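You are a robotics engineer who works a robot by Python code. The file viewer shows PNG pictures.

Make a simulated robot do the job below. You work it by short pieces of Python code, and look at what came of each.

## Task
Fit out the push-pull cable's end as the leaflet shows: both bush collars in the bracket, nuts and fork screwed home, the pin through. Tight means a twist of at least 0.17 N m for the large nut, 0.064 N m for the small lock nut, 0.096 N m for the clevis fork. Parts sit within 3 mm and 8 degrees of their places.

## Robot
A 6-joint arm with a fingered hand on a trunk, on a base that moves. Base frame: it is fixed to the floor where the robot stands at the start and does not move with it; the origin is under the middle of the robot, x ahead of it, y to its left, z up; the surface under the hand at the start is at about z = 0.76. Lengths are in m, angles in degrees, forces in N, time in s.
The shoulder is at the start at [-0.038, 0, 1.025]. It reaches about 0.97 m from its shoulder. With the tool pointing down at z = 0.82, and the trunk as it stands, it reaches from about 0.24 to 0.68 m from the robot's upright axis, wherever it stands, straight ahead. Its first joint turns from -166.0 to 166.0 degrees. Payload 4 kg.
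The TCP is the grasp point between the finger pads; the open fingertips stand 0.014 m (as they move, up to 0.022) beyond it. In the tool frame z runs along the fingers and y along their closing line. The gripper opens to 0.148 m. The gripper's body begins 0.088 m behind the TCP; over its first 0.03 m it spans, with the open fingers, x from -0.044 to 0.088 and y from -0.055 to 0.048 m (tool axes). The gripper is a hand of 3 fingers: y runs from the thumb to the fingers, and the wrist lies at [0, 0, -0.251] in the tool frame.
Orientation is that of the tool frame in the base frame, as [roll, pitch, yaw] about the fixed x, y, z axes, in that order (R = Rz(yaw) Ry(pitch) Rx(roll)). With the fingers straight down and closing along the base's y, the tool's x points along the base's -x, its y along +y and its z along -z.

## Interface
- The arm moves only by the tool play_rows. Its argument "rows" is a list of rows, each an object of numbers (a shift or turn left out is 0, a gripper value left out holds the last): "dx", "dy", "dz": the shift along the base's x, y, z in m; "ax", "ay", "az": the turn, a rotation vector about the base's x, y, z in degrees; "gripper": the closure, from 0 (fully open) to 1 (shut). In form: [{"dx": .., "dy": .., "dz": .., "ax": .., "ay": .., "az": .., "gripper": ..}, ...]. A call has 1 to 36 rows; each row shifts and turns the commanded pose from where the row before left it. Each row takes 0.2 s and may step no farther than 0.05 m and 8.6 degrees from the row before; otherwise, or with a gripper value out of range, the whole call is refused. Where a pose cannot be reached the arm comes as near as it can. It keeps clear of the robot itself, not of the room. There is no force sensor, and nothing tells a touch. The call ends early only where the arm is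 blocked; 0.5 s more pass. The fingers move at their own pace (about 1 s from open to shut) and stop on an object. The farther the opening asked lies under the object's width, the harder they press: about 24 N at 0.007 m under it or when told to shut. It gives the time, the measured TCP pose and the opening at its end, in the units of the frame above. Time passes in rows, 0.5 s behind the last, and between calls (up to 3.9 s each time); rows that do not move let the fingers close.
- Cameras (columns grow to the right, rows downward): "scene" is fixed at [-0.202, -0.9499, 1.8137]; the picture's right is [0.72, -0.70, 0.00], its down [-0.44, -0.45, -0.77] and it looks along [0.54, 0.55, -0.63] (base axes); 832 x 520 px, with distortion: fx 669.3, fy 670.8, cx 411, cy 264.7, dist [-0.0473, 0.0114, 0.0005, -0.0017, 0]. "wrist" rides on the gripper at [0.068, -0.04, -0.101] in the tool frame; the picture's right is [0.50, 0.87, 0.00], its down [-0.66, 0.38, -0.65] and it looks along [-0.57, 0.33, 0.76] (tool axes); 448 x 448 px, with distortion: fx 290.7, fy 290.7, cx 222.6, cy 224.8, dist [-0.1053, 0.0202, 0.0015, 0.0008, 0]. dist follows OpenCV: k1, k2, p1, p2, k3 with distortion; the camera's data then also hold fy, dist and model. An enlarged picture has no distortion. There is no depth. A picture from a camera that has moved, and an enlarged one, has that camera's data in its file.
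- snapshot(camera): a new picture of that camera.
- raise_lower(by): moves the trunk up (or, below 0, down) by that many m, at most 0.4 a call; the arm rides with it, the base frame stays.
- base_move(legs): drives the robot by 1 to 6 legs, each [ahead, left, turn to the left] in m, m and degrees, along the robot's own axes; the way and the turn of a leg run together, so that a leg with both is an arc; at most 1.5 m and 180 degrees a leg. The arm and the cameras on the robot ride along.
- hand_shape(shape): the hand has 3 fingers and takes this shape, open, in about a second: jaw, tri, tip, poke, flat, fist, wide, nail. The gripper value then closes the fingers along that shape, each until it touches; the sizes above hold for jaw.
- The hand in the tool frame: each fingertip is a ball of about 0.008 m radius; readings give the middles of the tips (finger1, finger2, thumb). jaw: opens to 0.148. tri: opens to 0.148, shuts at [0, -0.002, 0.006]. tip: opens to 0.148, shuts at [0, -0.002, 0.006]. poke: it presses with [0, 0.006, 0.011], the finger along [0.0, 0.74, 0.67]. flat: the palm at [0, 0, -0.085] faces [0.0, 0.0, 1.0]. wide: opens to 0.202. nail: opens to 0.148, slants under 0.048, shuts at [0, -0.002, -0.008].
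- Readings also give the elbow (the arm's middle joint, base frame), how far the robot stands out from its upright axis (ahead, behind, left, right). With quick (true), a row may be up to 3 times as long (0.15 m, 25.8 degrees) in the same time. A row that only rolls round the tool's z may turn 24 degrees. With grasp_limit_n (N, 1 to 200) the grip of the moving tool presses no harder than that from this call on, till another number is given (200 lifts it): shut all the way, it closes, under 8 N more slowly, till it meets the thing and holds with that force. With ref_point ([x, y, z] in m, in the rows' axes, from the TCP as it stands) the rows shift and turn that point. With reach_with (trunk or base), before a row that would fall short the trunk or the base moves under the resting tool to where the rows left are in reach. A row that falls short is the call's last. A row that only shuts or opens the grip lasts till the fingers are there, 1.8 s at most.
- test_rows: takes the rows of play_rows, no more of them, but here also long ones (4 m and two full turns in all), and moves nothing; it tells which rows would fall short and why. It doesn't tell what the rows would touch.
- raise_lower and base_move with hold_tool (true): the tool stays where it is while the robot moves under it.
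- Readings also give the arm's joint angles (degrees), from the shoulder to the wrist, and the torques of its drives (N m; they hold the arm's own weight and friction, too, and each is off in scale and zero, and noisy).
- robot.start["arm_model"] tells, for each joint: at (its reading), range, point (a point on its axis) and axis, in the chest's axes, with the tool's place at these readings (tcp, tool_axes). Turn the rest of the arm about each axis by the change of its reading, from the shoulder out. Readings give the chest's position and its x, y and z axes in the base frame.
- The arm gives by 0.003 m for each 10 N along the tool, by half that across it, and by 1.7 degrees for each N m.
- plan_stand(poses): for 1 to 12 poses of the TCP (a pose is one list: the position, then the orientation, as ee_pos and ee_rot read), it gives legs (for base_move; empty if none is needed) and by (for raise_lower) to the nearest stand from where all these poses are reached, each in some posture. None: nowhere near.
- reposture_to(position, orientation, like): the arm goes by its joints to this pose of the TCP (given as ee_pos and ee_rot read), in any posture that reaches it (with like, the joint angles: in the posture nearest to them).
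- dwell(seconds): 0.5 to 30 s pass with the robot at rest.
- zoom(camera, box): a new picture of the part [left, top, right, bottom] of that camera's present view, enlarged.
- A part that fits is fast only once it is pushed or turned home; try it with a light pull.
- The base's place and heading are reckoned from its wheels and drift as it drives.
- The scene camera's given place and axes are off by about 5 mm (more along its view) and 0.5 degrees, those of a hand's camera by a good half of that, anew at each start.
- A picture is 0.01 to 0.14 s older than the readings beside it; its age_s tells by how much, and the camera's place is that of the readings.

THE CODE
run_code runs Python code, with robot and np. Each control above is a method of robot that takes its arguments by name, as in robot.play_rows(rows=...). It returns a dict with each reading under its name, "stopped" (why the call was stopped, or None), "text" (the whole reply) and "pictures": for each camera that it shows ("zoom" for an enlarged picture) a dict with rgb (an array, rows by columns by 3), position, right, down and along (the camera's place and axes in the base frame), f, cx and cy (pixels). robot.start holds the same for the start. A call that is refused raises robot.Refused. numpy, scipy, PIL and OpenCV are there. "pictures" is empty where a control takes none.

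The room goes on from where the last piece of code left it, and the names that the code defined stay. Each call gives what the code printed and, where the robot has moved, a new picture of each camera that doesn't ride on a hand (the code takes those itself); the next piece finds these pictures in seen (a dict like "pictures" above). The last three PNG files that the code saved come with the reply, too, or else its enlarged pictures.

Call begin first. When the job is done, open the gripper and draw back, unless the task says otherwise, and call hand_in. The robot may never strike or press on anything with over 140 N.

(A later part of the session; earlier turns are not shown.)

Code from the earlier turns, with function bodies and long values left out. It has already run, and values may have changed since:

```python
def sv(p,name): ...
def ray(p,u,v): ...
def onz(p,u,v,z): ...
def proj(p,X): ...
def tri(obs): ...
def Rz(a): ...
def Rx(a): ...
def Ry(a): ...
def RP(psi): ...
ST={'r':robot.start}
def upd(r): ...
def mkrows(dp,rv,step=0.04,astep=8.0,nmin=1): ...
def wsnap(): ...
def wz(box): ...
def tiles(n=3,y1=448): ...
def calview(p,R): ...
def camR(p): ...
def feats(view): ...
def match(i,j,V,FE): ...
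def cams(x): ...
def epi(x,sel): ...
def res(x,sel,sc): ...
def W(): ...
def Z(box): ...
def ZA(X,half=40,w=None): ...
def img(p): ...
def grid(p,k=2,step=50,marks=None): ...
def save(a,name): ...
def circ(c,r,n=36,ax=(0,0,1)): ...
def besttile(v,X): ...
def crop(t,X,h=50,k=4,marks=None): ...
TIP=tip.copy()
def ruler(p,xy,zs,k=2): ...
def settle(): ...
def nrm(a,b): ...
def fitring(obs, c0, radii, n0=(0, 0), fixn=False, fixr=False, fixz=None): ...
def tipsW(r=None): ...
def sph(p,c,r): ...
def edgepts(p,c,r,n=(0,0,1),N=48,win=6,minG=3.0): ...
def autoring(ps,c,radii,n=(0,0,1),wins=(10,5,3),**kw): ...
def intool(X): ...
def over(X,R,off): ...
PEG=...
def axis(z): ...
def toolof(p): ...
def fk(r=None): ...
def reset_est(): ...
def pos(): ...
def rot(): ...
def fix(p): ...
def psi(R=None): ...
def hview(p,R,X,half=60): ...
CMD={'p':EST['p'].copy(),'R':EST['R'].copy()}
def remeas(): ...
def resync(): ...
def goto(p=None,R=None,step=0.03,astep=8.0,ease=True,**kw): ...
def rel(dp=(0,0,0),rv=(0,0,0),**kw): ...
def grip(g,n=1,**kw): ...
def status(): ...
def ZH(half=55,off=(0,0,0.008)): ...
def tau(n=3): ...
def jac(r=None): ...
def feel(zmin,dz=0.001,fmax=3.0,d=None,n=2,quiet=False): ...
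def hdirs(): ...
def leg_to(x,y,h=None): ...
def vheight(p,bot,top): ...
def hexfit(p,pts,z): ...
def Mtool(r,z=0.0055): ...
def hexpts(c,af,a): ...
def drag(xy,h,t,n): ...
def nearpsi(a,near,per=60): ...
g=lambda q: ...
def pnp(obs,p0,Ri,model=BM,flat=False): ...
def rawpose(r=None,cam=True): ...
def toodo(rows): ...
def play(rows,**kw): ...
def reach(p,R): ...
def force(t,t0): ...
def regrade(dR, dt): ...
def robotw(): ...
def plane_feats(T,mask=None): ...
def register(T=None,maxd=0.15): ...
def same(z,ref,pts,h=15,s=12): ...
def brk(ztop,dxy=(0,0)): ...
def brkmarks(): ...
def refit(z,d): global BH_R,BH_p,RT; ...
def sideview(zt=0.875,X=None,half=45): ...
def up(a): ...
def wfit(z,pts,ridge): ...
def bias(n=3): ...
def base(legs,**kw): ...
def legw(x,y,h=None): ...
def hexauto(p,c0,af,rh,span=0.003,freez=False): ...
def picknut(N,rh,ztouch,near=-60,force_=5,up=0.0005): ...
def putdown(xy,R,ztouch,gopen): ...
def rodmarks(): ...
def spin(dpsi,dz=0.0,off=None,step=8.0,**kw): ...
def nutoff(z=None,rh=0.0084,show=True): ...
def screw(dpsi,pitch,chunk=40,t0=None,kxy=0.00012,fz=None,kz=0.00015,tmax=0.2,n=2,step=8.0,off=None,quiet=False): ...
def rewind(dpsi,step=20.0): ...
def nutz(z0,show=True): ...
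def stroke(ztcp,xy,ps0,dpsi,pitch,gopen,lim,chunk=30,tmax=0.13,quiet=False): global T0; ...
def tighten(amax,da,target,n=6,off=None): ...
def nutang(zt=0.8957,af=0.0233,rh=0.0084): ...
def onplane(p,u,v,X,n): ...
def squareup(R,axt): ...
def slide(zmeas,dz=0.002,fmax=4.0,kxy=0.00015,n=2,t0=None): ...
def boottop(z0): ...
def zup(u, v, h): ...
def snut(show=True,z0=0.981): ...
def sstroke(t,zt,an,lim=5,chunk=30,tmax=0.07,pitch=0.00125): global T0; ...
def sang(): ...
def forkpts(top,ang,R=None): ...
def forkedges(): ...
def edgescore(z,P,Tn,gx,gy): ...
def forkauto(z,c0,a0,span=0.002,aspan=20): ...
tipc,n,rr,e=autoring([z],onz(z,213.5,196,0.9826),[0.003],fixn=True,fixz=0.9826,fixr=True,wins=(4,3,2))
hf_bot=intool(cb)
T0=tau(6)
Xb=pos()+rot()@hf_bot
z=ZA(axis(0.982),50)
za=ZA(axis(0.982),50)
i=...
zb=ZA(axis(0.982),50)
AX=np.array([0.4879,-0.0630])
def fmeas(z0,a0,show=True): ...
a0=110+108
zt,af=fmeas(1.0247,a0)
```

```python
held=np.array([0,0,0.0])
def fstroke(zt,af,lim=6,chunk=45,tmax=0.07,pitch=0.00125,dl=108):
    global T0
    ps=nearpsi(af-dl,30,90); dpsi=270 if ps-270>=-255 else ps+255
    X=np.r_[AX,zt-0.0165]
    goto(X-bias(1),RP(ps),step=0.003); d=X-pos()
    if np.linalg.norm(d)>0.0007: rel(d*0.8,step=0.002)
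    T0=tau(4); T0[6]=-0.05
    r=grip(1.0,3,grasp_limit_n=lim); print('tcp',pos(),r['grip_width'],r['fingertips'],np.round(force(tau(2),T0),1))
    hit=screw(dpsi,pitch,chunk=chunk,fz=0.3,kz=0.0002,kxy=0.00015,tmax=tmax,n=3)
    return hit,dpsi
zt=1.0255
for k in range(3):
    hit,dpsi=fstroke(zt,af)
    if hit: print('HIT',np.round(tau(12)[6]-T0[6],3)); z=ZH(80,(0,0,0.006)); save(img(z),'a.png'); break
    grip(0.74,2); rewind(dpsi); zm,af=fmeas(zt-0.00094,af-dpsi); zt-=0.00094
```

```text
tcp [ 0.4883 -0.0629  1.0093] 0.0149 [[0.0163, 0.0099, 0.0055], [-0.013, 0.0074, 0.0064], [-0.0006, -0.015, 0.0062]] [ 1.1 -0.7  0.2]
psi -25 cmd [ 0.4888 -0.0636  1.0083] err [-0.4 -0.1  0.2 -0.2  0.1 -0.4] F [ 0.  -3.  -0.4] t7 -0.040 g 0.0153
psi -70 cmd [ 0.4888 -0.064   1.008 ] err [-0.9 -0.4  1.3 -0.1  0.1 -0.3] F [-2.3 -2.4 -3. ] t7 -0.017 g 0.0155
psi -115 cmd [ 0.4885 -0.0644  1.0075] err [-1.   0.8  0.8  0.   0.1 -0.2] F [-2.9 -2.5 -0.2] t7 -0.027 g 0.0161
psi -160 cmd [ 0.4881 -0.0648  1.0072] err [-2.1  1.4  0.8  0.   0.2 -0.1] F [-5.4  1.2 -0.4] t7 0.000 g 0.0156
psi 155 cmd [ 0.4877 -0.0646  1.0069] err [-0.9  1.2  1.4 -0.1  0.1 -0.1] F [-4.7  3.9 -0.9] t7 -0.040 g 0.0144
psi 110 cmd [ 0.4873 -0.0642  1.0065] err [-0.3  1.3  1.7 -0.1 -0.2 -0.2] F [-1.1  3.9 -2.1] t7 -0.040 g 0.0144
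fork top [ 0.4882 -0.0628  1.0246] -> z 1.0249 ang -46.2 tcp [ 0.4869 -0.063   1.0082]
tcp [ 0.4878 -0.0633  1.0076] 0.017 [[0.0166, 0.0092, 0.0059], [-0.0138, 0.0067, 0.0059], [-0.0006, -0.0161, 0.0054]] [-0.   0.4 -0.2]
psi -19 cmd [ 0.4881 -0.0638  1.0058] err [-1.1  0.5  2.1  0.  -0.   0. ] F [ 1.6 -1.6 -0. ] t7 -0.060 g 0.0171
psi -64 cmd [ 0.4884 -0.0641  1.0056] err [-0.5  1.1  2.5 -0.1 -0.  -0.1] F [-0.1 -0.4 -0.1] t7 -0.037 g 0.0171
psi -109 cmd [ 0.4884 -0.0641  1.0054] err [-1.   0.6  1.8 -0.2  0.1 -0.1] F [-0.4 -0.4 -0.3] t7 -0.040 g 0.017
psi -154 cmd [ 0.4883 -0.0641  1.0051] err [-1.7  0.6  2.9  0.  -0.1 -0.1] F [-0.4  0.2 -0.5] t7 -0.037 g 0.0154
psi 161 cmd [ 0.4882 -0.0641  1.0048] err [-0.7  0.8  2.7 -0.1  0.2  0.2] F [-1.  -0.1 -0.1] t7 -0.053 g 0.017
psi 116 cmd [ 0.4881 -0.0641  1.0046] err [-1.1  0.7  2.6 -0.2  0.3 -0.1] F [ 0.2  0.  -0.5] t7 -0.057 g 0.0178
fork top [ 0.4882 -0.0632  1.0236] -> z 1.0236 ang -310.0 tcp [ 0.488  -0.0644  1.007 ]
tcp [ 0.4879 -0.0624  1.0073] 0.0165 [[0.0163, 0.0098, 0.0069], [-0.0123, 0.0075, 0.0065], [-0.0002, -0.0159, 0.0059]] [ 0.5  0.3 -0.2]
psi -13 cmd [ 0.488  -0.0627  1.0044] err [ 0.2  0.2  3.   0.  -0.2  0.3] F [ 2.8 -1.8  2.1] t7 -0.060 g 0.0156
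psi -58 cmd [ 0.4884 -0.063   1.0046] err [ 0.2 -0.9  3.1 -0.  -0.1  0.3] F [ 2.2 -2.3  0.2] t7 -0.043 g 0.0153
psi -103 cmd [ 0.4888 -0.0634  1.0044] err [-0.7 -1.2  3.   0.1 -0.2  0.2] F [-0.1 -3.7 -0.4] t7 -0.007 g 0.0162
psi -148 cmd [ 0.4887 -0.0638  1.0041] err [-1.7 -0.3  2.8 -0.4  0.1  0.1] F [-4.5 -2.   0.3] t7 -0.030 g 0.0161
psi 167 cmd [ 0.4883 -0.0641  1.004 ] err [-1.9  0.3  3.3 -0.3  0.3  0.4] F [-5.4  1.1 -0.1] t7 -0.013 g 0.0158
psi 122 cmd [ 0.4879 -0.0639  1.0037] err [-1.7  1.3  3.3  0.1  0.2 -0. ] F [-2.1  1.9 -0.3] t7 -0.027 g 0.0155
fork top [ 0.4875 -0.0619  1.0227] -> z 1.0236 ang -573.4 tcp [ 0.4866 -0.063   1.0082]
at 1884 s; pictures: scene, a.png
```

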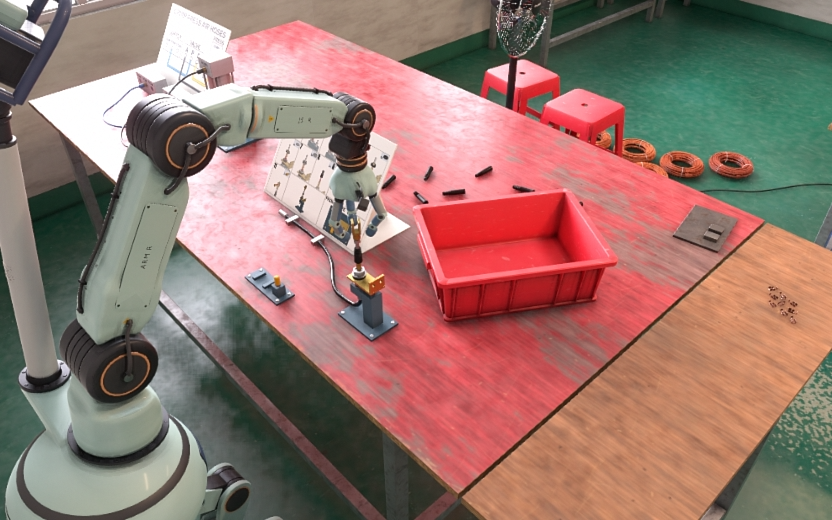

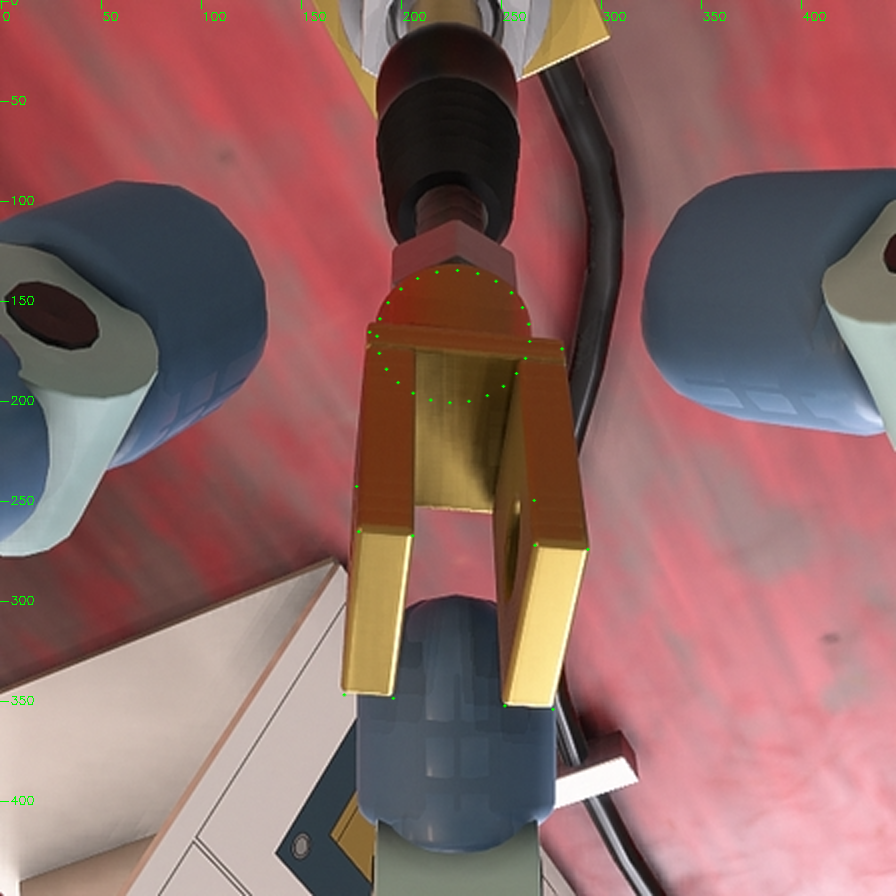

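```python
zt=1.0229
for k in range(2):
    hit,dpsi=fstroke(zt,af,chunk=30,tmax=0.075)
    if hit: print('HIT',np.round(tau(12)[6]-T0[6],3)); z=ZH(80,(0,0,0.006)); save(img(z),'a.png'); break
    grip(0.74,2); rewind(dpsi); zm,af=fmeas(zt-0.00094,af-dpsi+6); zt-=0.00094
```

```text
tcp [ 0.4883 -0.0629  1.0065] 0.017 [[0.0169, 0.0102, 0.0056], [-0.0127, 0.0072, 0.0047], [-0.0004, -0.0152, 0.0067]] [ 0.6 -0.4 -0. ]
psi 9 cmd [ 0.4884 -0.0628  1.0013] err [ 0.1 -0.9  4.9  0.1 -0.2  0.3] F [ 1.3 -1.2 -0. ] t7 -0.053 g 0.0171
psi -21 cmd [ 0.4886 -0.063   1.0011] err [-0.2 -0.8  4.8  0.3 -0.  -0. ] F [ 2.8 -3.   0. ] t7 -0.037 g 0.017
psi -51 cmd [ 0.489  -0.0634  1.0009] err [-0.4 -1.   5.1  0.  -0.4  0.4] F [ 0.8 -4.4  0.1] t7 -0.063 g 0.017
psi -81 cmd [ 0.4891 -0.0638  1.0008] err [-1.4 -0.9  5.2 -0.1 -0.1 -0. ] F [-0.5 -4.5  0.4] t7 -0.040 g 0.0171
psi -111 cmd [ 0.4891 -0.0642  1.0007] err [-1.7 -1.8  4.9 -0.   0.1 -0.1] F [-2.8 -2.8  0.9] t7 -0.047 g 0.0169
psi -141 cmd [ 0.4887 -0.0646  1.0007] err [-2.  -0.3  4.6 -0.2  0.2  0.2] F [-5.6 -2.6  2.6] t7 -0.033 g 0.0171
psi -171 cmd [ 0.4883 -0.065   1.001 ] err [-2.7  0.8  4.4 -0.   0.5  0.1] F [-5.5  1.3  0.9] t7 -0.053 g 0.0171
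psi 159 cmd [ 0.4879 -0.0648  1.001 ] err [-2.2  1.7  4.3 -0.2  0.2  0.4] F [-4.5  3.3  0.6] t7 -0.023 g 0.017
psi 129 cmd [ 0.4875 -0.0644  1.001 ] err [-1.8  2.7  4.5  0.1  0.2  0.2] F [-3.6  3.5 -1.5] t7 -0.063 g 0.017
fork top [ 0.4881 -0.0632  1.022 ] -> z 1.0219 ang -833.7 tcp [ 0.486  -0.0632  1.0056]
tcp [ 0.4884 -0.0628  1.0057] 0.0159 [[0.0169, 0.0098, 0.0058], [-0.0133, 0.0069, 0.0062], [0.0001, -0.0141, 0.0052]] [ 0.4  0.6 -1.2]
psi 18 cmd [ 0.489  -0.0638  1.0004] err [0.2 0.2 4.6 0.1 0.2 0.1] F [ 0.6 -0.3  1.3] t7 -0.073 g 0.0155
psi -12 cmd [ 0.4891 -0.0638  1.0005] err [-0.1 -0.1  4.6  0.1  0.2  0.1] F [ 0.1 -0.5 -0.2] t7 -0.073 g 0.0152
psi -42 cmd [ 0.4891 -0.0639  1.0003] err [-0.2 -0.   5.   0.1 -0.3  0.1] F [-2.1 -1.9  0.1] t7 -0.053 g 0.0154
psi -72 cmd [ 0.4888 -0.0642  1.0001] err [-0.7  0.5  5.3 -0.1 -0.1  0.2] F [-2.5 -1.4 -0.1] t7 -0.020 g 0.015
psi -102 cmd [ 0.4884 -0.0644  1.    ] err [-0.8  0.2  5.5 -0.2  0.2  0.2] F [-2.5 -1.2 -0.4] t7 -0.040 g 0.0156
psi -132 cmd [ 0.488  -0.0646  0.9997] err [-0.7  0.6  4.6 -0.2  0.1  0.2] F [-3.   1.8 -0.8] t7 -0.037 g 0.0162
psi -162 cmd [ 0.4876 -0.0643  0.9994] err [-1.6  0.5  5.4  0.   0.   0. ] F [-2.2  1.7  0.2] t7 -0.053 g 0.0144
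psi 168 cmd [ 0.4873 -0.064   0.9993] err [-0.5  1.2  5.5  0.1  0.2  0.2] F [-1.9  2.6 -2.3] t7 -0.067 g 0.0169
psi 138 cmd [ 0.487  -0.0636  0.9988] err [-0.5  1.3  5.7  0.1 -0.1  0.3] F [ 0.4  2.6 -0.7] t7 -0.057 g 0.0166
fork top [ 0.488  -0.0626  1.021 ] -> z 1.0215 ang -1104.1 tcp [ 0.4872 -0.0623  1.0043]
at 1944 s; pictures: scene, a.png
```

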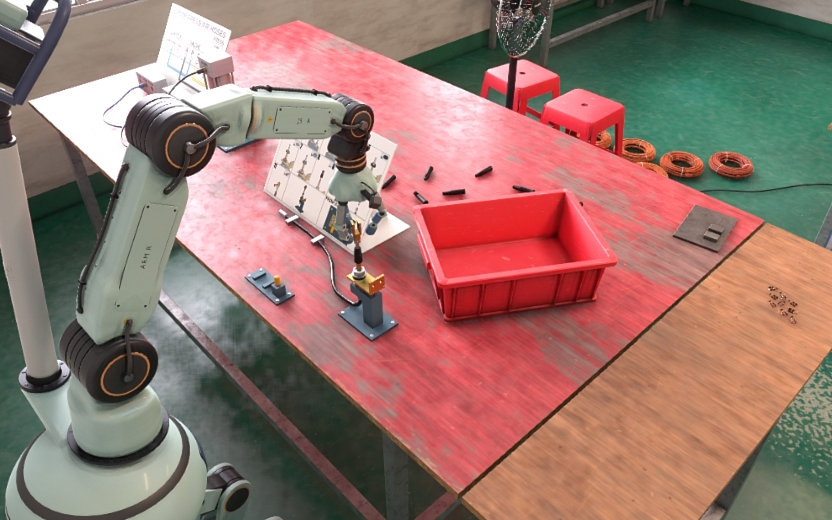

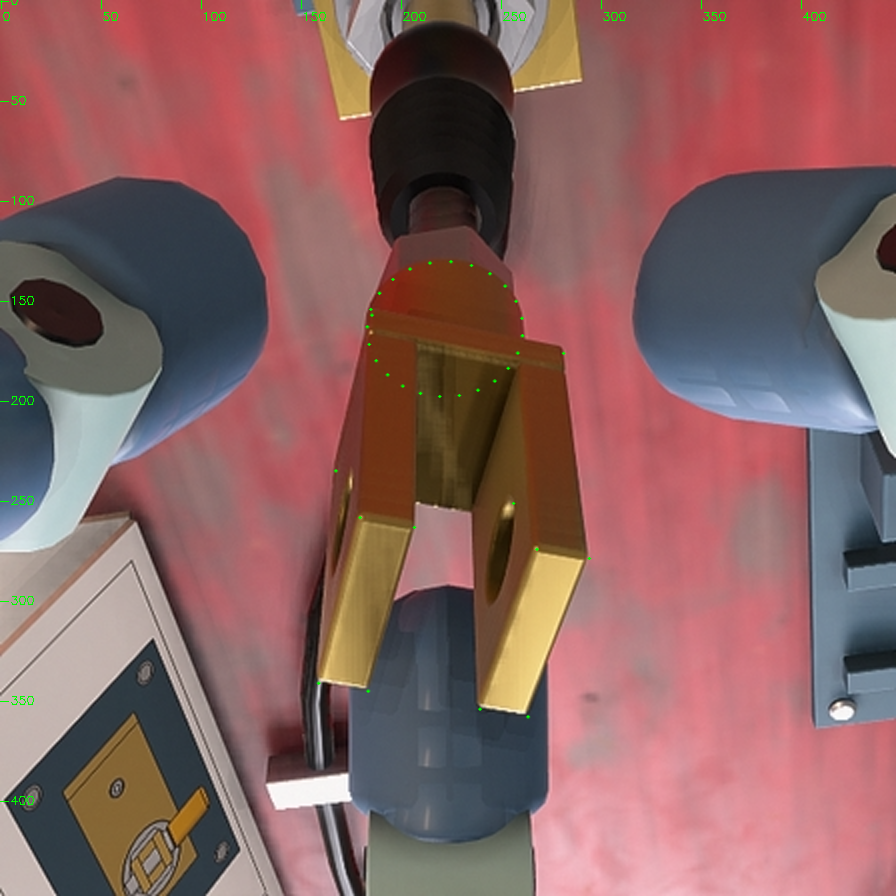

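```python
zt=1.0212
for k in range(2):
    hit,dpsi=fstroke(zt,af,chunk=20,tmax=0.07,lim=7)
    if hit: print('HIT',np.round(tau(12)[6]-T0[6],3)); z=ZH(80,(0,0,0.006)); save(img(z),'a.png'); break
    grip(0.74,2); rewind(dpsi); zm,af=fmeas(zt-0.00094,af-dpsi+4); zt-=0.00094
```

```text
tcp [ 0.4878 -0.0631  1.005 ] 0.0144 [[0.0163, 0.0103, 0.0059], [-0.0123, 0.0066, 0.0062], [-0.0004, -0.016, 0.0067]] [ 1.8 -0.8 -0. ]
psi 28 cmd [ 0.4875 -0.0632  0.9994] err [ 0.4 -0.4  6.1  0.  -0.3  0.1] F [ 4.8 -0.4 -2.4] t7 -0.050 g 0.0158
psi 8 cmd [ 0.4879 -0.0632  0.9989] err [ 0.5 -0.6  6.4  0.2 -0.3  0. ] F [ 3.8 -0.8  0.1] t7 -0.047 g 0.0156
psi -12 cmd [ 0.4883 -0.0634  0.9988] err [-0.3 -0.3  6.2  0.   0.   0.3] F [ 1.1 -1.1  1.8] t7 -0.040 g 0.015
psi -32 cmd [ 0.4885 -0.0635  0.999 ] err [-0.7  0.1  5.6  0.1 -0.   0.3] F [-0.2 -0.4  0.5] t7 -0.040 g 0.0146
psi -52 cmd [ 0.4885 -0.0635  0.9989] err [-0.9 -0.1  5.5 -0.1  0.   0.1] F [-2.1 -2.1  1.9] t7 -0.053 g 0.0138
psi -72 cmd [ 0.4882 -0.0638  0.9992] err [-1.6 -0.5  5.8  0.  -0.4  0.2] F [-2.  -1.4 -0.2] t7 -0.013 g 0.0128
psi -92 cmd [ 0.4879 -0.0641  0.999 ] err [-1.  -0.6  5.7  0.1  0.   0.3] F [-2.4  0.4 -2.7] t7 -0.047 g 0.015
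psi -112 cmd [ 0.4875 -0.064   0.9986] err [-1.2  0.4  6.2 -0.1 -0.   0.3] F [ 0.3 -0.9  0.2] t7 -0.027 g 0.0149
psi -132 cmd [ 0.4875 -0.0641  0.9985] err [-2.1 -0.3  5.9 -0.1  0.1  0.2] F [-3.  -2.   0.8] t7 0.077 g 0.0151
HIT 0.11
at 1969 s; pictures: scene, a.png
```

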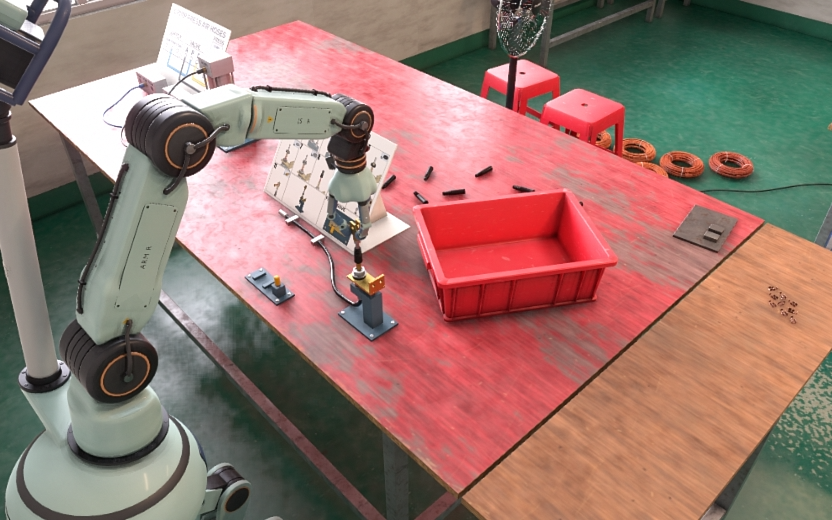

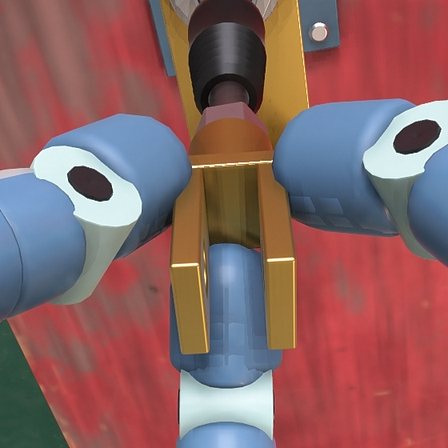

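```python
zm,a1=fmeas(1.0204,-5,show=False)
grip(0.74,3); zm,af=fmeas(1.0204,-5); print('stand angle',np.degrees(np.arctan2(*(TIP[:2]-PEG[:2])[::-1]))-90)
```

```text
fork top [ 0.4868 -0.0637  1.0204] -> z 1.0213 ang -7.8 tcp [ 0.4854 -0.0644  1.0043]
fork top [ 0.4874 -0.0635  1.0204] -> z 1.0210 ang -7.7 tcp [ 0.4868 -0.0636  1.0041]
stand angle -0.7150459609120645
at 1971 s; pictures: scene, a.png
```

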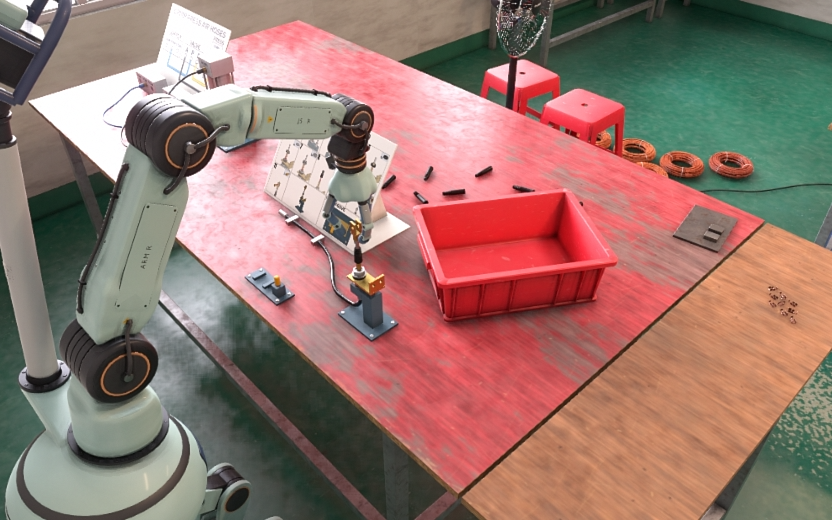

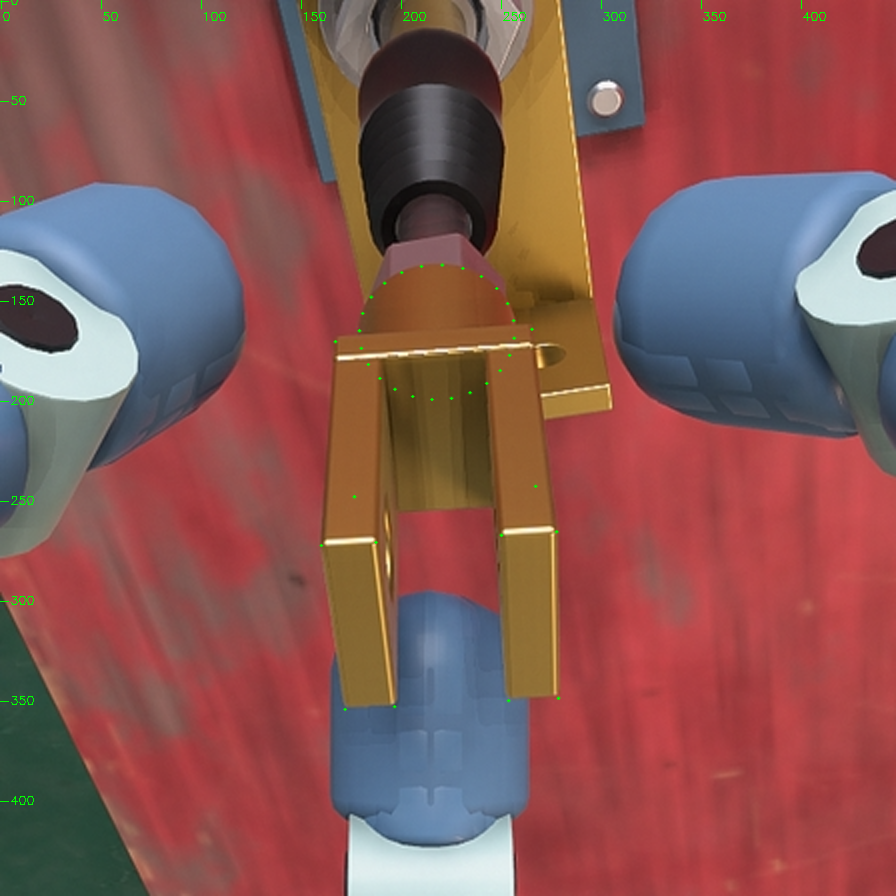

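```python
ps=nearpsi(af-100,-110,90); X=np.r_[AX,1.0204-0.0165]
goto(X-bias(1),RP(ps),step=0.003); d=X-pos()
if np.linalg.norm(d)>0.0007: rel(d*0.8,step=0.002)
T0=tau(30); print('base',np.round(T0,3)); zm,a_0=fmeas(1.0206,af,show=False)
r=grip(1.0,3,grasp_limit_n=13); print('tcp',pos(),r['grip_width'],r['fingertips'],np.round(force(tau(2),T0),1))
def fang():
    X=np.r_[AX,1.0206]; z=ZA(X-[0,0,0.012],70); c,a=forkauto(z,X,af,span=0.0021,aspan=4); return a,z
tt=tau(10); a,z=fang(); print('dT7 %.3f'%(tt[6]-T0[6]),'fork %.1f'%a)
for i in range(12):
    spin(-1.5,0); tt=tau(20); q=tt[6]-T0[6]; a,z=fang(); ps=psi(CMD['R']); F=force(tt,T0)
    print('psi %.1f'%ps,'F',np.round(F,1),'dT7 %.3f'%q,'fork %.1f'%a)
    if q>0.15 or a<a_0-0.6: break
    d=np.r_[np.clip(F[:2]*0.00012,-0.0004,0.0004),0]
    if np.linalg.norm(d)>0.0002: rel(d,step=0.002)
save(img(z),'a.png')
```

```text
base [  0.199 -16.249   0.027  -6.89    0.1     0.073  -0.05 ]
fork top [ 0.4867 -0.0627  1.0206] -> z 1.0200 ang -7.3 tcp [ 0.488  -0.0639  1.003 ]
tcp [ 0.4885 -0.0645  1.0029] 0.0179 [[0.0162, 0.0089, 0.0056], [-0.0128, 0.0071, 0.0054], [-0.0007, -0.0159, 0.0049]] [-0.5 -0.4 -2.2]
dT7 -0.006 fork -7.6
psi -109.2 F [-1.5  0.  -2.6] dT7 -0.000 fork -7.6
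psi -110.7 F [-2.7 -1.5 -2.4] dT7 0.021 fork -7.5
psi -112.2 F [ 0.7 -2.  -5.4] dT7 0.018 fork -7.5
psi -113.7 F [ 1.2 -2.4 -2.8] dT7 0.026 fork -7.5
psi -115.2 F [-1.  -0.6 -5.1] dT7 0.030 fork -7.4
psi -116.7 F [ 0.2 -2.4 -2.7] dT7 0.035 fork -7.5
psi -118.2 F [-0.5 -0.9 -2.8] dT7 0.024 fork -7.5
psi -119.7 F [-1.4 -1.1 -3. ] dT7 0.020 fork -7.5
psi -121.2 F [-1.4 -0.9 -2.3] dT7 0.002 fork -7.4
psi -122.7 F [-3.  -2.1 -2.3] dT7 -0.015 fork -7.5
psi -124.2 F [ 0.2 -2.7 -0.4] dT7 -0.019 fork -7.5
psi -125.7 F [-1.4 -4.  -0.4] dT7 0.031 fork -7.5
at 2132 s; pictures: scene, a.png
```

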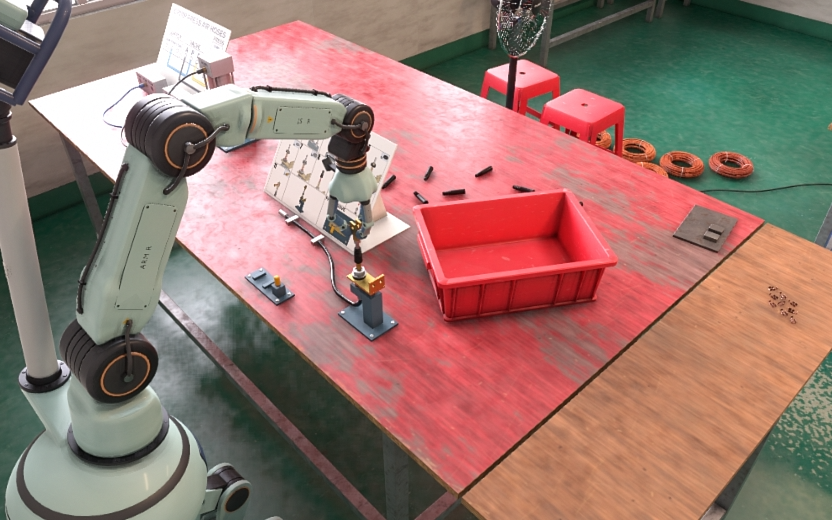

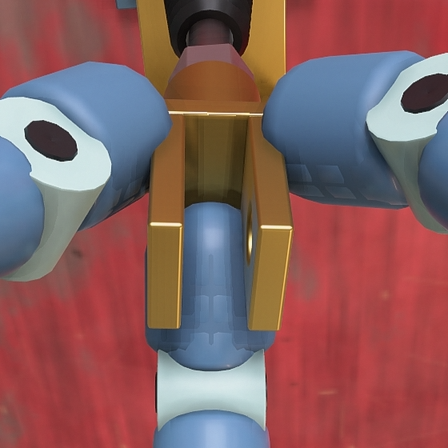

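```python
for i in range(12):
    spin(-1.5,0); tt=tau(16); q=tt[6]-T0[6]; a,z=fang(); ps=psi(CMD['R']); F=force(tt,T0)
    print('psi %.1f'%ps,'F',np.round(F,1),'dT7 %.3f'%q,'fork %.1f'%a,ST['r']['fingertips'])
    if q>0.15 or a<-8.1: break
    d=np.r_[np.clip(F[:2]*0.00012,-0.0004,0.0004),0]
    if np.linalg.norm(d)>0.0002: rel(d,step=0.002)
save(img(z),'a.png')
```

```text
psi -127.2 F [ 1.  -2.8 -0.6] dT7 0.023 fork -7.5 [[0.0154, 0.0081, 0.0049], [-0.0095, 0.0061, 0.0051], [0.0003, -0.0142, 0.0044]]
psi -128.7 F [-0.4 -1.9  2.6] dT7 0.048 fork -7.7 [[0.0154, 0.0081, 0.0049], [-0.0092, 0.0064, 0.005], [0.0003, -0.0142, 0.0044]]
psi -130.2 F [-0.8 -1.6  2.7] dT7 0.062 fork -7.7 [[0.0154, 0.0081, 0.0049], [-0.0091, 0.0049, 0.0052], [0.0004, -0.0158, 0.0051]]
psi -131.7 F [ 0.1 -1.1  2.7] dT7 0.073 fork -7.6 [[0.0156, 0.0071, 0.0052], [-0.0091, 0.0049, 0.0052], [0.0004, -0.0158, 0.0051]]
psi -133.2 F [-1.8 -2.3  1. ] dT7 0.098 fork -7.7 [[0.0156, 0.0071, 0.0052], [-0.0092, 0.0045, 0.0044], [-0.0003, -0.0159, 0.005]]
psi -134.7 F [-1.6 -1.9  0.1] dT7 0.133 fork -7.6 [[0.0156, 0.0071, 0.0052], [-0.0089, 0.0053, 0.0049], [0.0, -0.0147, 0.0054]]
psi -136.2 F [-2.5 -2.   0.2] dT7 0.132 fork -8.8 [[0.0156, 0.0071, 0.0052], [-0.0089, 0.0053, 0.0049], [0.0, -0.0147, 0.0054]]
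at 2207 s; pictures: scene, a.png
```

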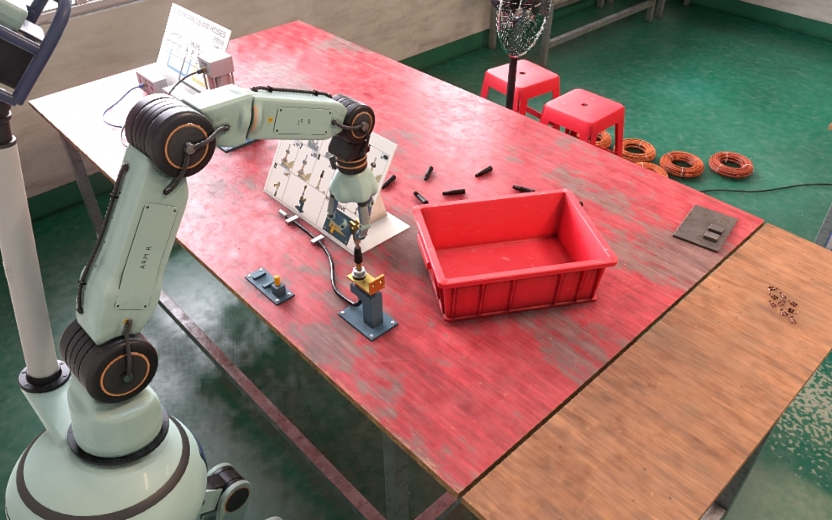

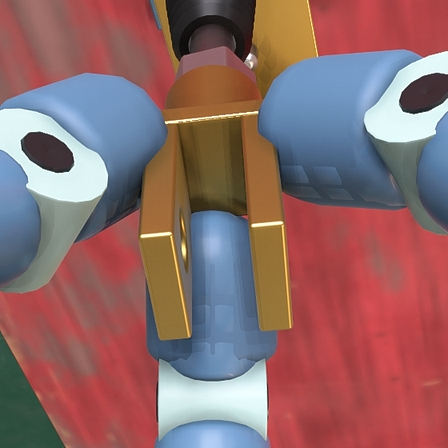

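```python
spin(6,0); grip(0.70,3); zm,af=fmeas(1.0204,-8,show=False)
w=W(); zc=ZA(np.r_[AX[0],AX[1]-0.02,0.86],75,w)
save(grid(zc,2,25),'a.png'); save(grid(w,2,25),'b.png')
```

```text
fork top [ 0.487  -0.0631  1.0204] -> z 1.0206 ang -8.8 tcp [ 0.4866 -0.0662  1.0055]
at 2210 s; pictures: scene, a.png, b.png
```

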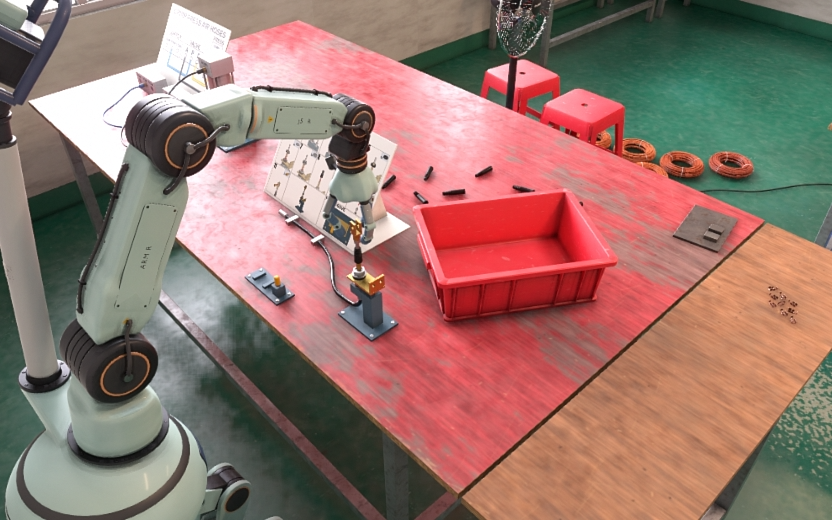

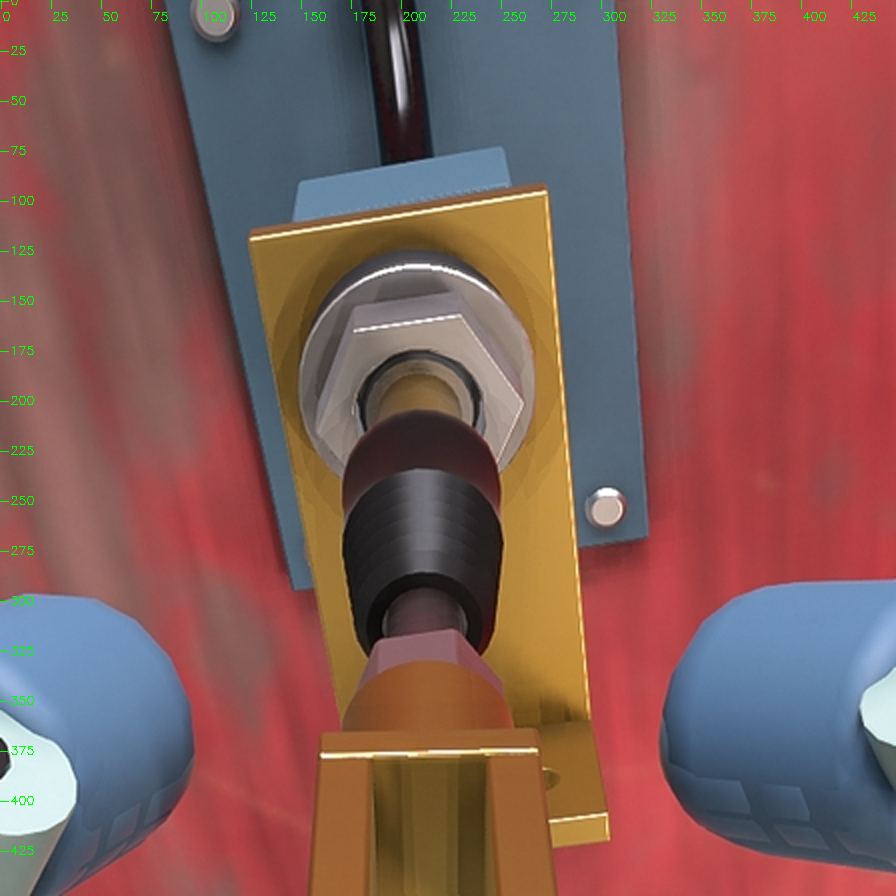

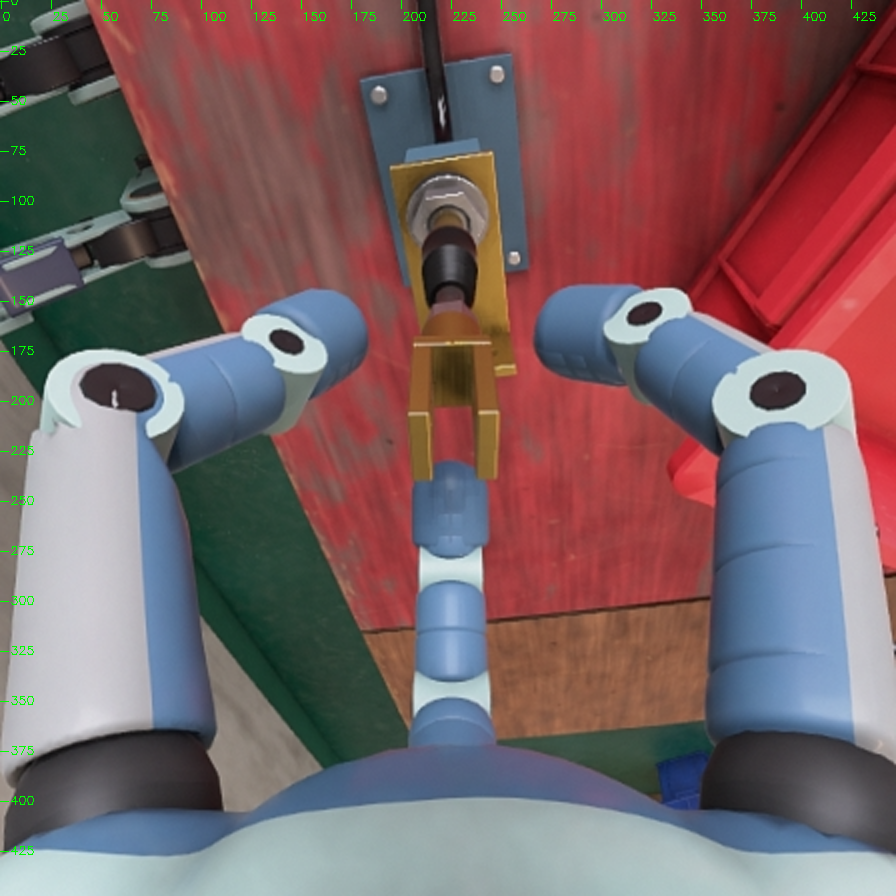

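```python
def dirang(p,a,b,z_):
    d=onz(p,*b,z_)-onz(p,*a,z_); return (np.degrees(np.arctan2(d[1],d[0]))+45)%90-45
print('plate right',dirang(zc,(307,2),(324,268),0.765),'plate left',dirang(zc,(85,2),(146,294),0.765),'plate far',dirang(zc,(146,294.5),(324,268.5),0.765))
print('post',dirang(zc,(150,91),(251,73.5),0.858),'bracket near',dirang(zc,(125,119.5),(273,96),0.8767),'bracket right',dirang(zc,(273.5,96),(295,360),0.8767),'bracket left',dirang(zc,(125,120),(170,355),0.8767))
print('fork',dirang(zc,(160,378),(269,375),0.995))
```

```text
plate right -1.0340511373205743 plate left -1.425689989315984 plate far -1.3223968301343945
post -1.15137341423722 bracket near -1.7397815164268025 bracket right -1.723144522595618 bracket left -1.7937607220814442
fork -8.310428437381873
at 2210 s; pictures: none, as the robot has not moved
```

```python
X=np.r_[AX,1.0204-0.0165]
goto(X-bias(1),RP(af-120),step=0.003); d=X-pos()
if np.linalg.norm(d)>0.0007: rel(d*0.8,step=0.002)
T0=tau(30); print('base',np.round(T0,3))
r=grip(1.0,3,grasp_limit_n=14); print('tcp',pos(),r['grip_width'],r['fingertips'],np.round(force(tau(2),T0),1))
def fang(a0):
    X=np.r_[AX,1.0206]; z=ZA(X-[0,0,0.012],70); c,a=forkauto(z,X,a0,span=0.0021,aspan=4); return a,z
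a=af
for i in range(14):
    spin(2.0,0); tt=tau(10); q=tt[6]-T0[6]; a,z=fang(a); ps=psi(CMD['R']); F=force(tt,T0)
    print('psi %.1f'%ps,'F',np.round(F,1),'dT7 %.3f'%q,'fork %.1f'%a)
    if a>-0.5: break
    d=np.r_[np.clip(F[:2]*0.00012,-0.0004,0.0004),0]
    if np.linalg.norm(d)>0.0002: rel(d,step=0.002)
save(img(z),'a.png')
```

```text
base [  0.119 -16.253  -0.014  -6.938   0.096   0.061  -0.033]
tcp [ 0.4876 -0.0634  1.0027] 0.0167 [[0.0134, 0.0093, 0.0063], [-0.0126, 0.0076, 0.0051], [-0.0003, -0.0169, 0.006]] [-0.4 -1.6 -0.6]
psi -126.8 F [ 0.  -1.8 -0.1] dT7 -0.062 fork -8.6
psi -124.8 F [ 0.5 -3.8 -0.4] dT7 -0.106 fork -8.4
psi -122.8 F [-1.6 -2.1  0.1] dT7 -0.126 fork -8.1
psi -120.8 F [ 1.2 -1.5  0. ] dT7 -0.113 fork -5.3
psi -118.8 F [ 0.3 -0.3  0.3] dT7 -0.095 fork -2.8
psi -116.8 F [ 0.6 -0.2  2.4] dT7 -0.076 fork -0.8
psi -114.8 F [ 0.7 -0.2  0.4] dT7 -0.063 fork 2.1
at 2263 s; pictures: scene, a.png
```

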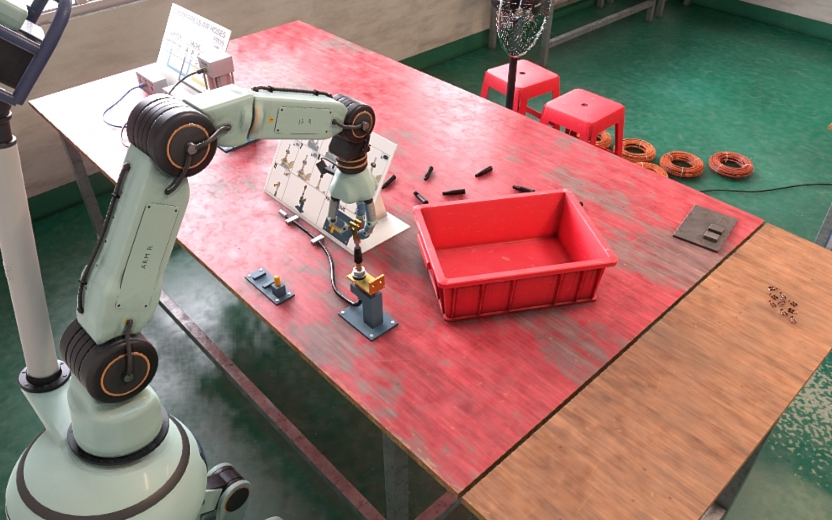

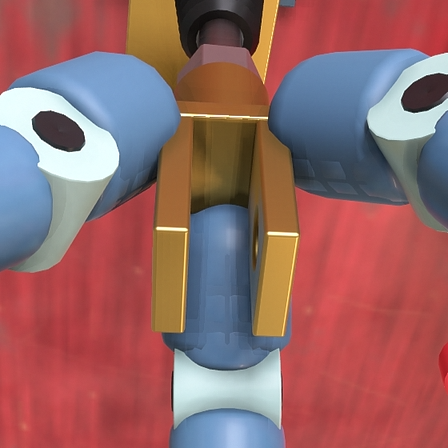

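```python
REC=[]
for i in range(30):
    st=2.0 if a>-3.2 else (1.0 if a>-5.8 else 0.6)
    spin(-st,0); tt=tau(6 if a>0.5 else 16); a,z=fang(a); ps=psi(CMD['R']); F=force(tt,T0); REC.append((a,tt[6]))
    print('psi %.1f'%ps,'F',np.round(F,1),'t7 %.3f'%tt[6],'T %.3f'%(tt[6]+0.042),'fork %.1f'%a)
    if a<-6.95: break
    d=np.r_[np.clip(F[:2]*0.00012,-0.0004,0.0004),0]
    if np.linalg.norm(d)>0.0002 and a>-5: rel(d,step=0.002)
print('held',tau(30)[6]+0.042)
save(img(z),'a.png')
```

```text
psi -116.8 F [-0.1 -0.4  0.2] t7 -0.070 T -0.028 fork 2.0
psi -118.8 F [-2.2 -2.   0.3] t7 -0.032 T 0.010 fork 2.0
psi -120.8 F [-2.5 -2.6  0.2] t7 0.022 T 0.064 fork 0.7
psi -122.8 F [ 1.4 -2.4 -0.1] t7 0.023 T 0.065 fork -0.1
psi -124.8 F [ 0.1 -1.8 -0. ] t7 0.037 T 0.079 fork -1.6
psi -126.8 F [ 1.2 -2.5 -0.2] t7 0.047 T 0.089 fork -2.6
psi -128.8 F [1.6 0.2 0.2] t7 0.021 T 0.063 fork -3.6
psi -129.8 F [ 0.5 -0.2 -0.2] t7 0.041 T 0.083 fork -4.4
psi -130.8 F [-2.3 -1.8 -0.1] t7 0.046 T 0.088 fork -5.7
psi -131.8 F [-2.9 -2.5  0.2] t7 0.065 T 0.107 fork -6.2
psi -132.4 F [-4.2 -1.6  1.6] t7 0.069 T 0.111 fork -6.3
psi -133.0 F [-4.1 -1.3  0.4] t7 0.077 T 0.119 fork -7.1
held 0.10800000000000004
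at 2397 s; pictures: scene, a.png
```

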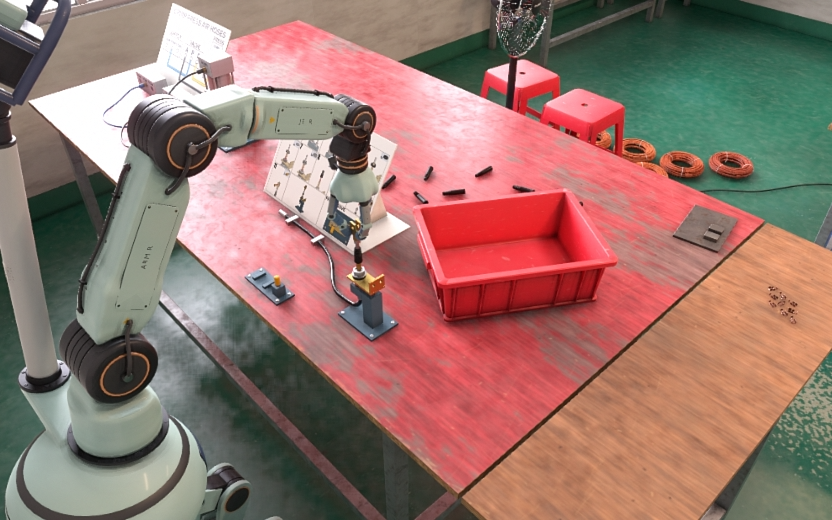

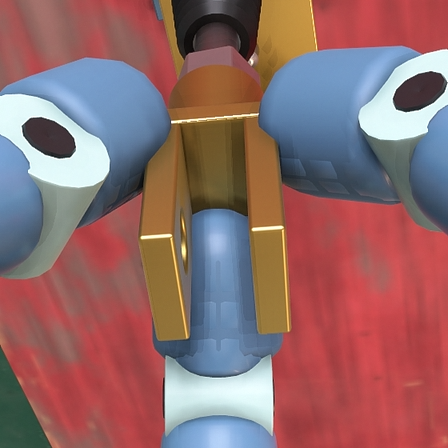

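```python
for i in range(5):
    spin(-0.5,0); tt=tau(20); a,z=fang(a); ps=psi(CMD['R']); F=force(tt,T0); REC.append((a,tt[6]))
    print('psi %.1f'%ps,'F',np.round(F,1),'t7 %.3f'%tt[6],'T %.3f'%(tt[6]+0.042),'fork %.1f'%a)
    if a<-7.75: break
spin(5,0); print('eased',tau(10)[6]+0.042); grip(0.70,3); print('free',tau(30)[6]); zm,af=fmeas(1.0204,-8)
```

```text
psi -133.5 F [-3.5 -2.5 -0. ] t7 0.078 T 0.120 fork -7.2
psi -134.0 F [-3.3 -2.6  1.6] t7 0.060 T 0.102 fork -7.3
psi -134.5 F [-3.1 -2.5  0.1] t7 0.067 T 0.109 fork -7.3
psi -135.0 F [-2.7 -2.5 -0.2] t7 0.082 T 0.124 fork -7.7
psi -135.5 F [-2.6 -2.6 -0.1] t7 0.085 T 0.127 fork -8.1
eased 0.04
free -0.04833333333333336
fork top [ 0.4874 -0.0641  1.0204] -> z 1.0217 ang -8.1 tcp [ 0.4892 -0.065   1.0041]
at 2485 s; pictures: scene, a.png
```

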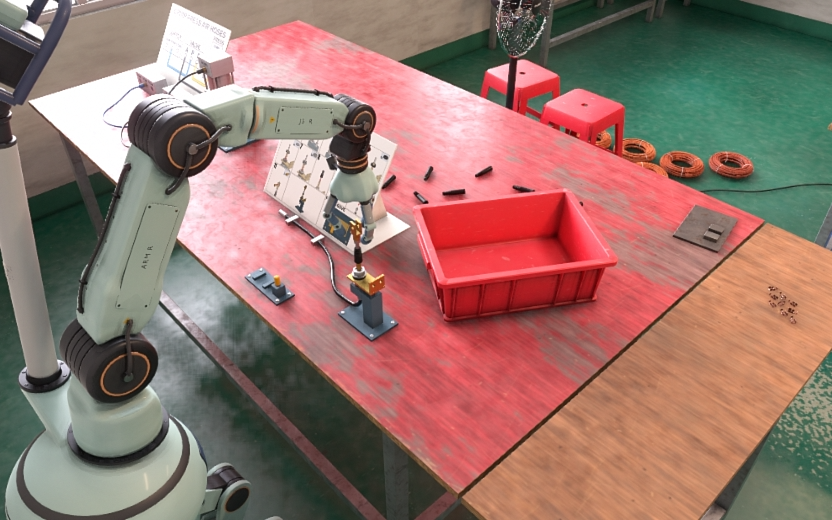

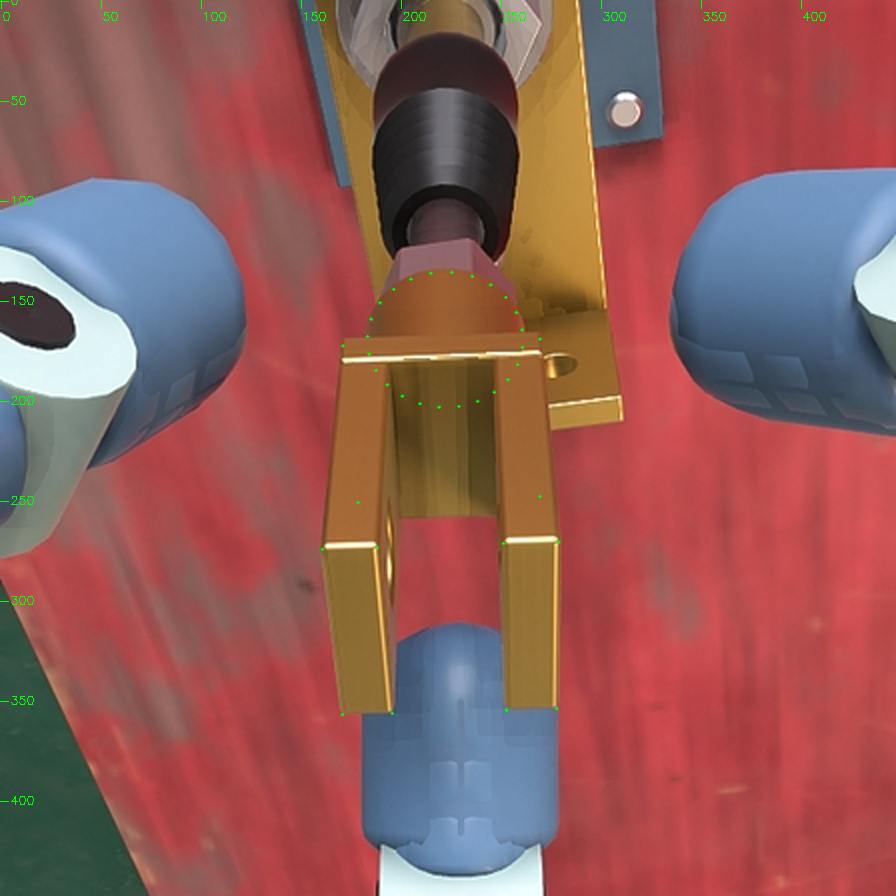

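```python
resync(); CMD['R']=RP(psi(CMD['R']))
goto((0.488,-0.0635,1.07),step=0.015); rewind(100); grip(0.6,1)
goto((0.42,0.05,1.05),RP(-30),step=0.04); goto((0.37,0.125,0.93),step=0.035); goto((0.355,0.125,0.86),step=0.02); status()
P0=np.array([0.391,0.125,0.805]); wa=W(); pa=ZA(P0,45,wa)
goto((0.391,0.09,0.86),RP(60),step=0.02); status(); wb=W(); pb=ZA(P0,45,wb)
save(np.hstack([grid(pa,2,25),grid(pb,2,25)]),'a.png')
```

```text
t 2494.1 cmd [0.355 0.125 0.86 ] psi -30.0 err [-1.6  1.4 -0.4  0.2 -0.   0.3] grip 0.059 q7 -27.5 tau [-0.57, -14.59, 0.11, -5.09, 0.13, 0.08, -0.09]
t 2497.3 cmd [0.391 0.09  0.86 ] psi 60.0 err [-1.5 -0.8 -1.4 -0.1  0.1  0.2] grip 0.059 q7 -124.9 tau [-0.23, -14.56, -0.2, -5.83, 0.14, 0.12, -0.06]
at 2497 s; pictures: scene, a.png
```

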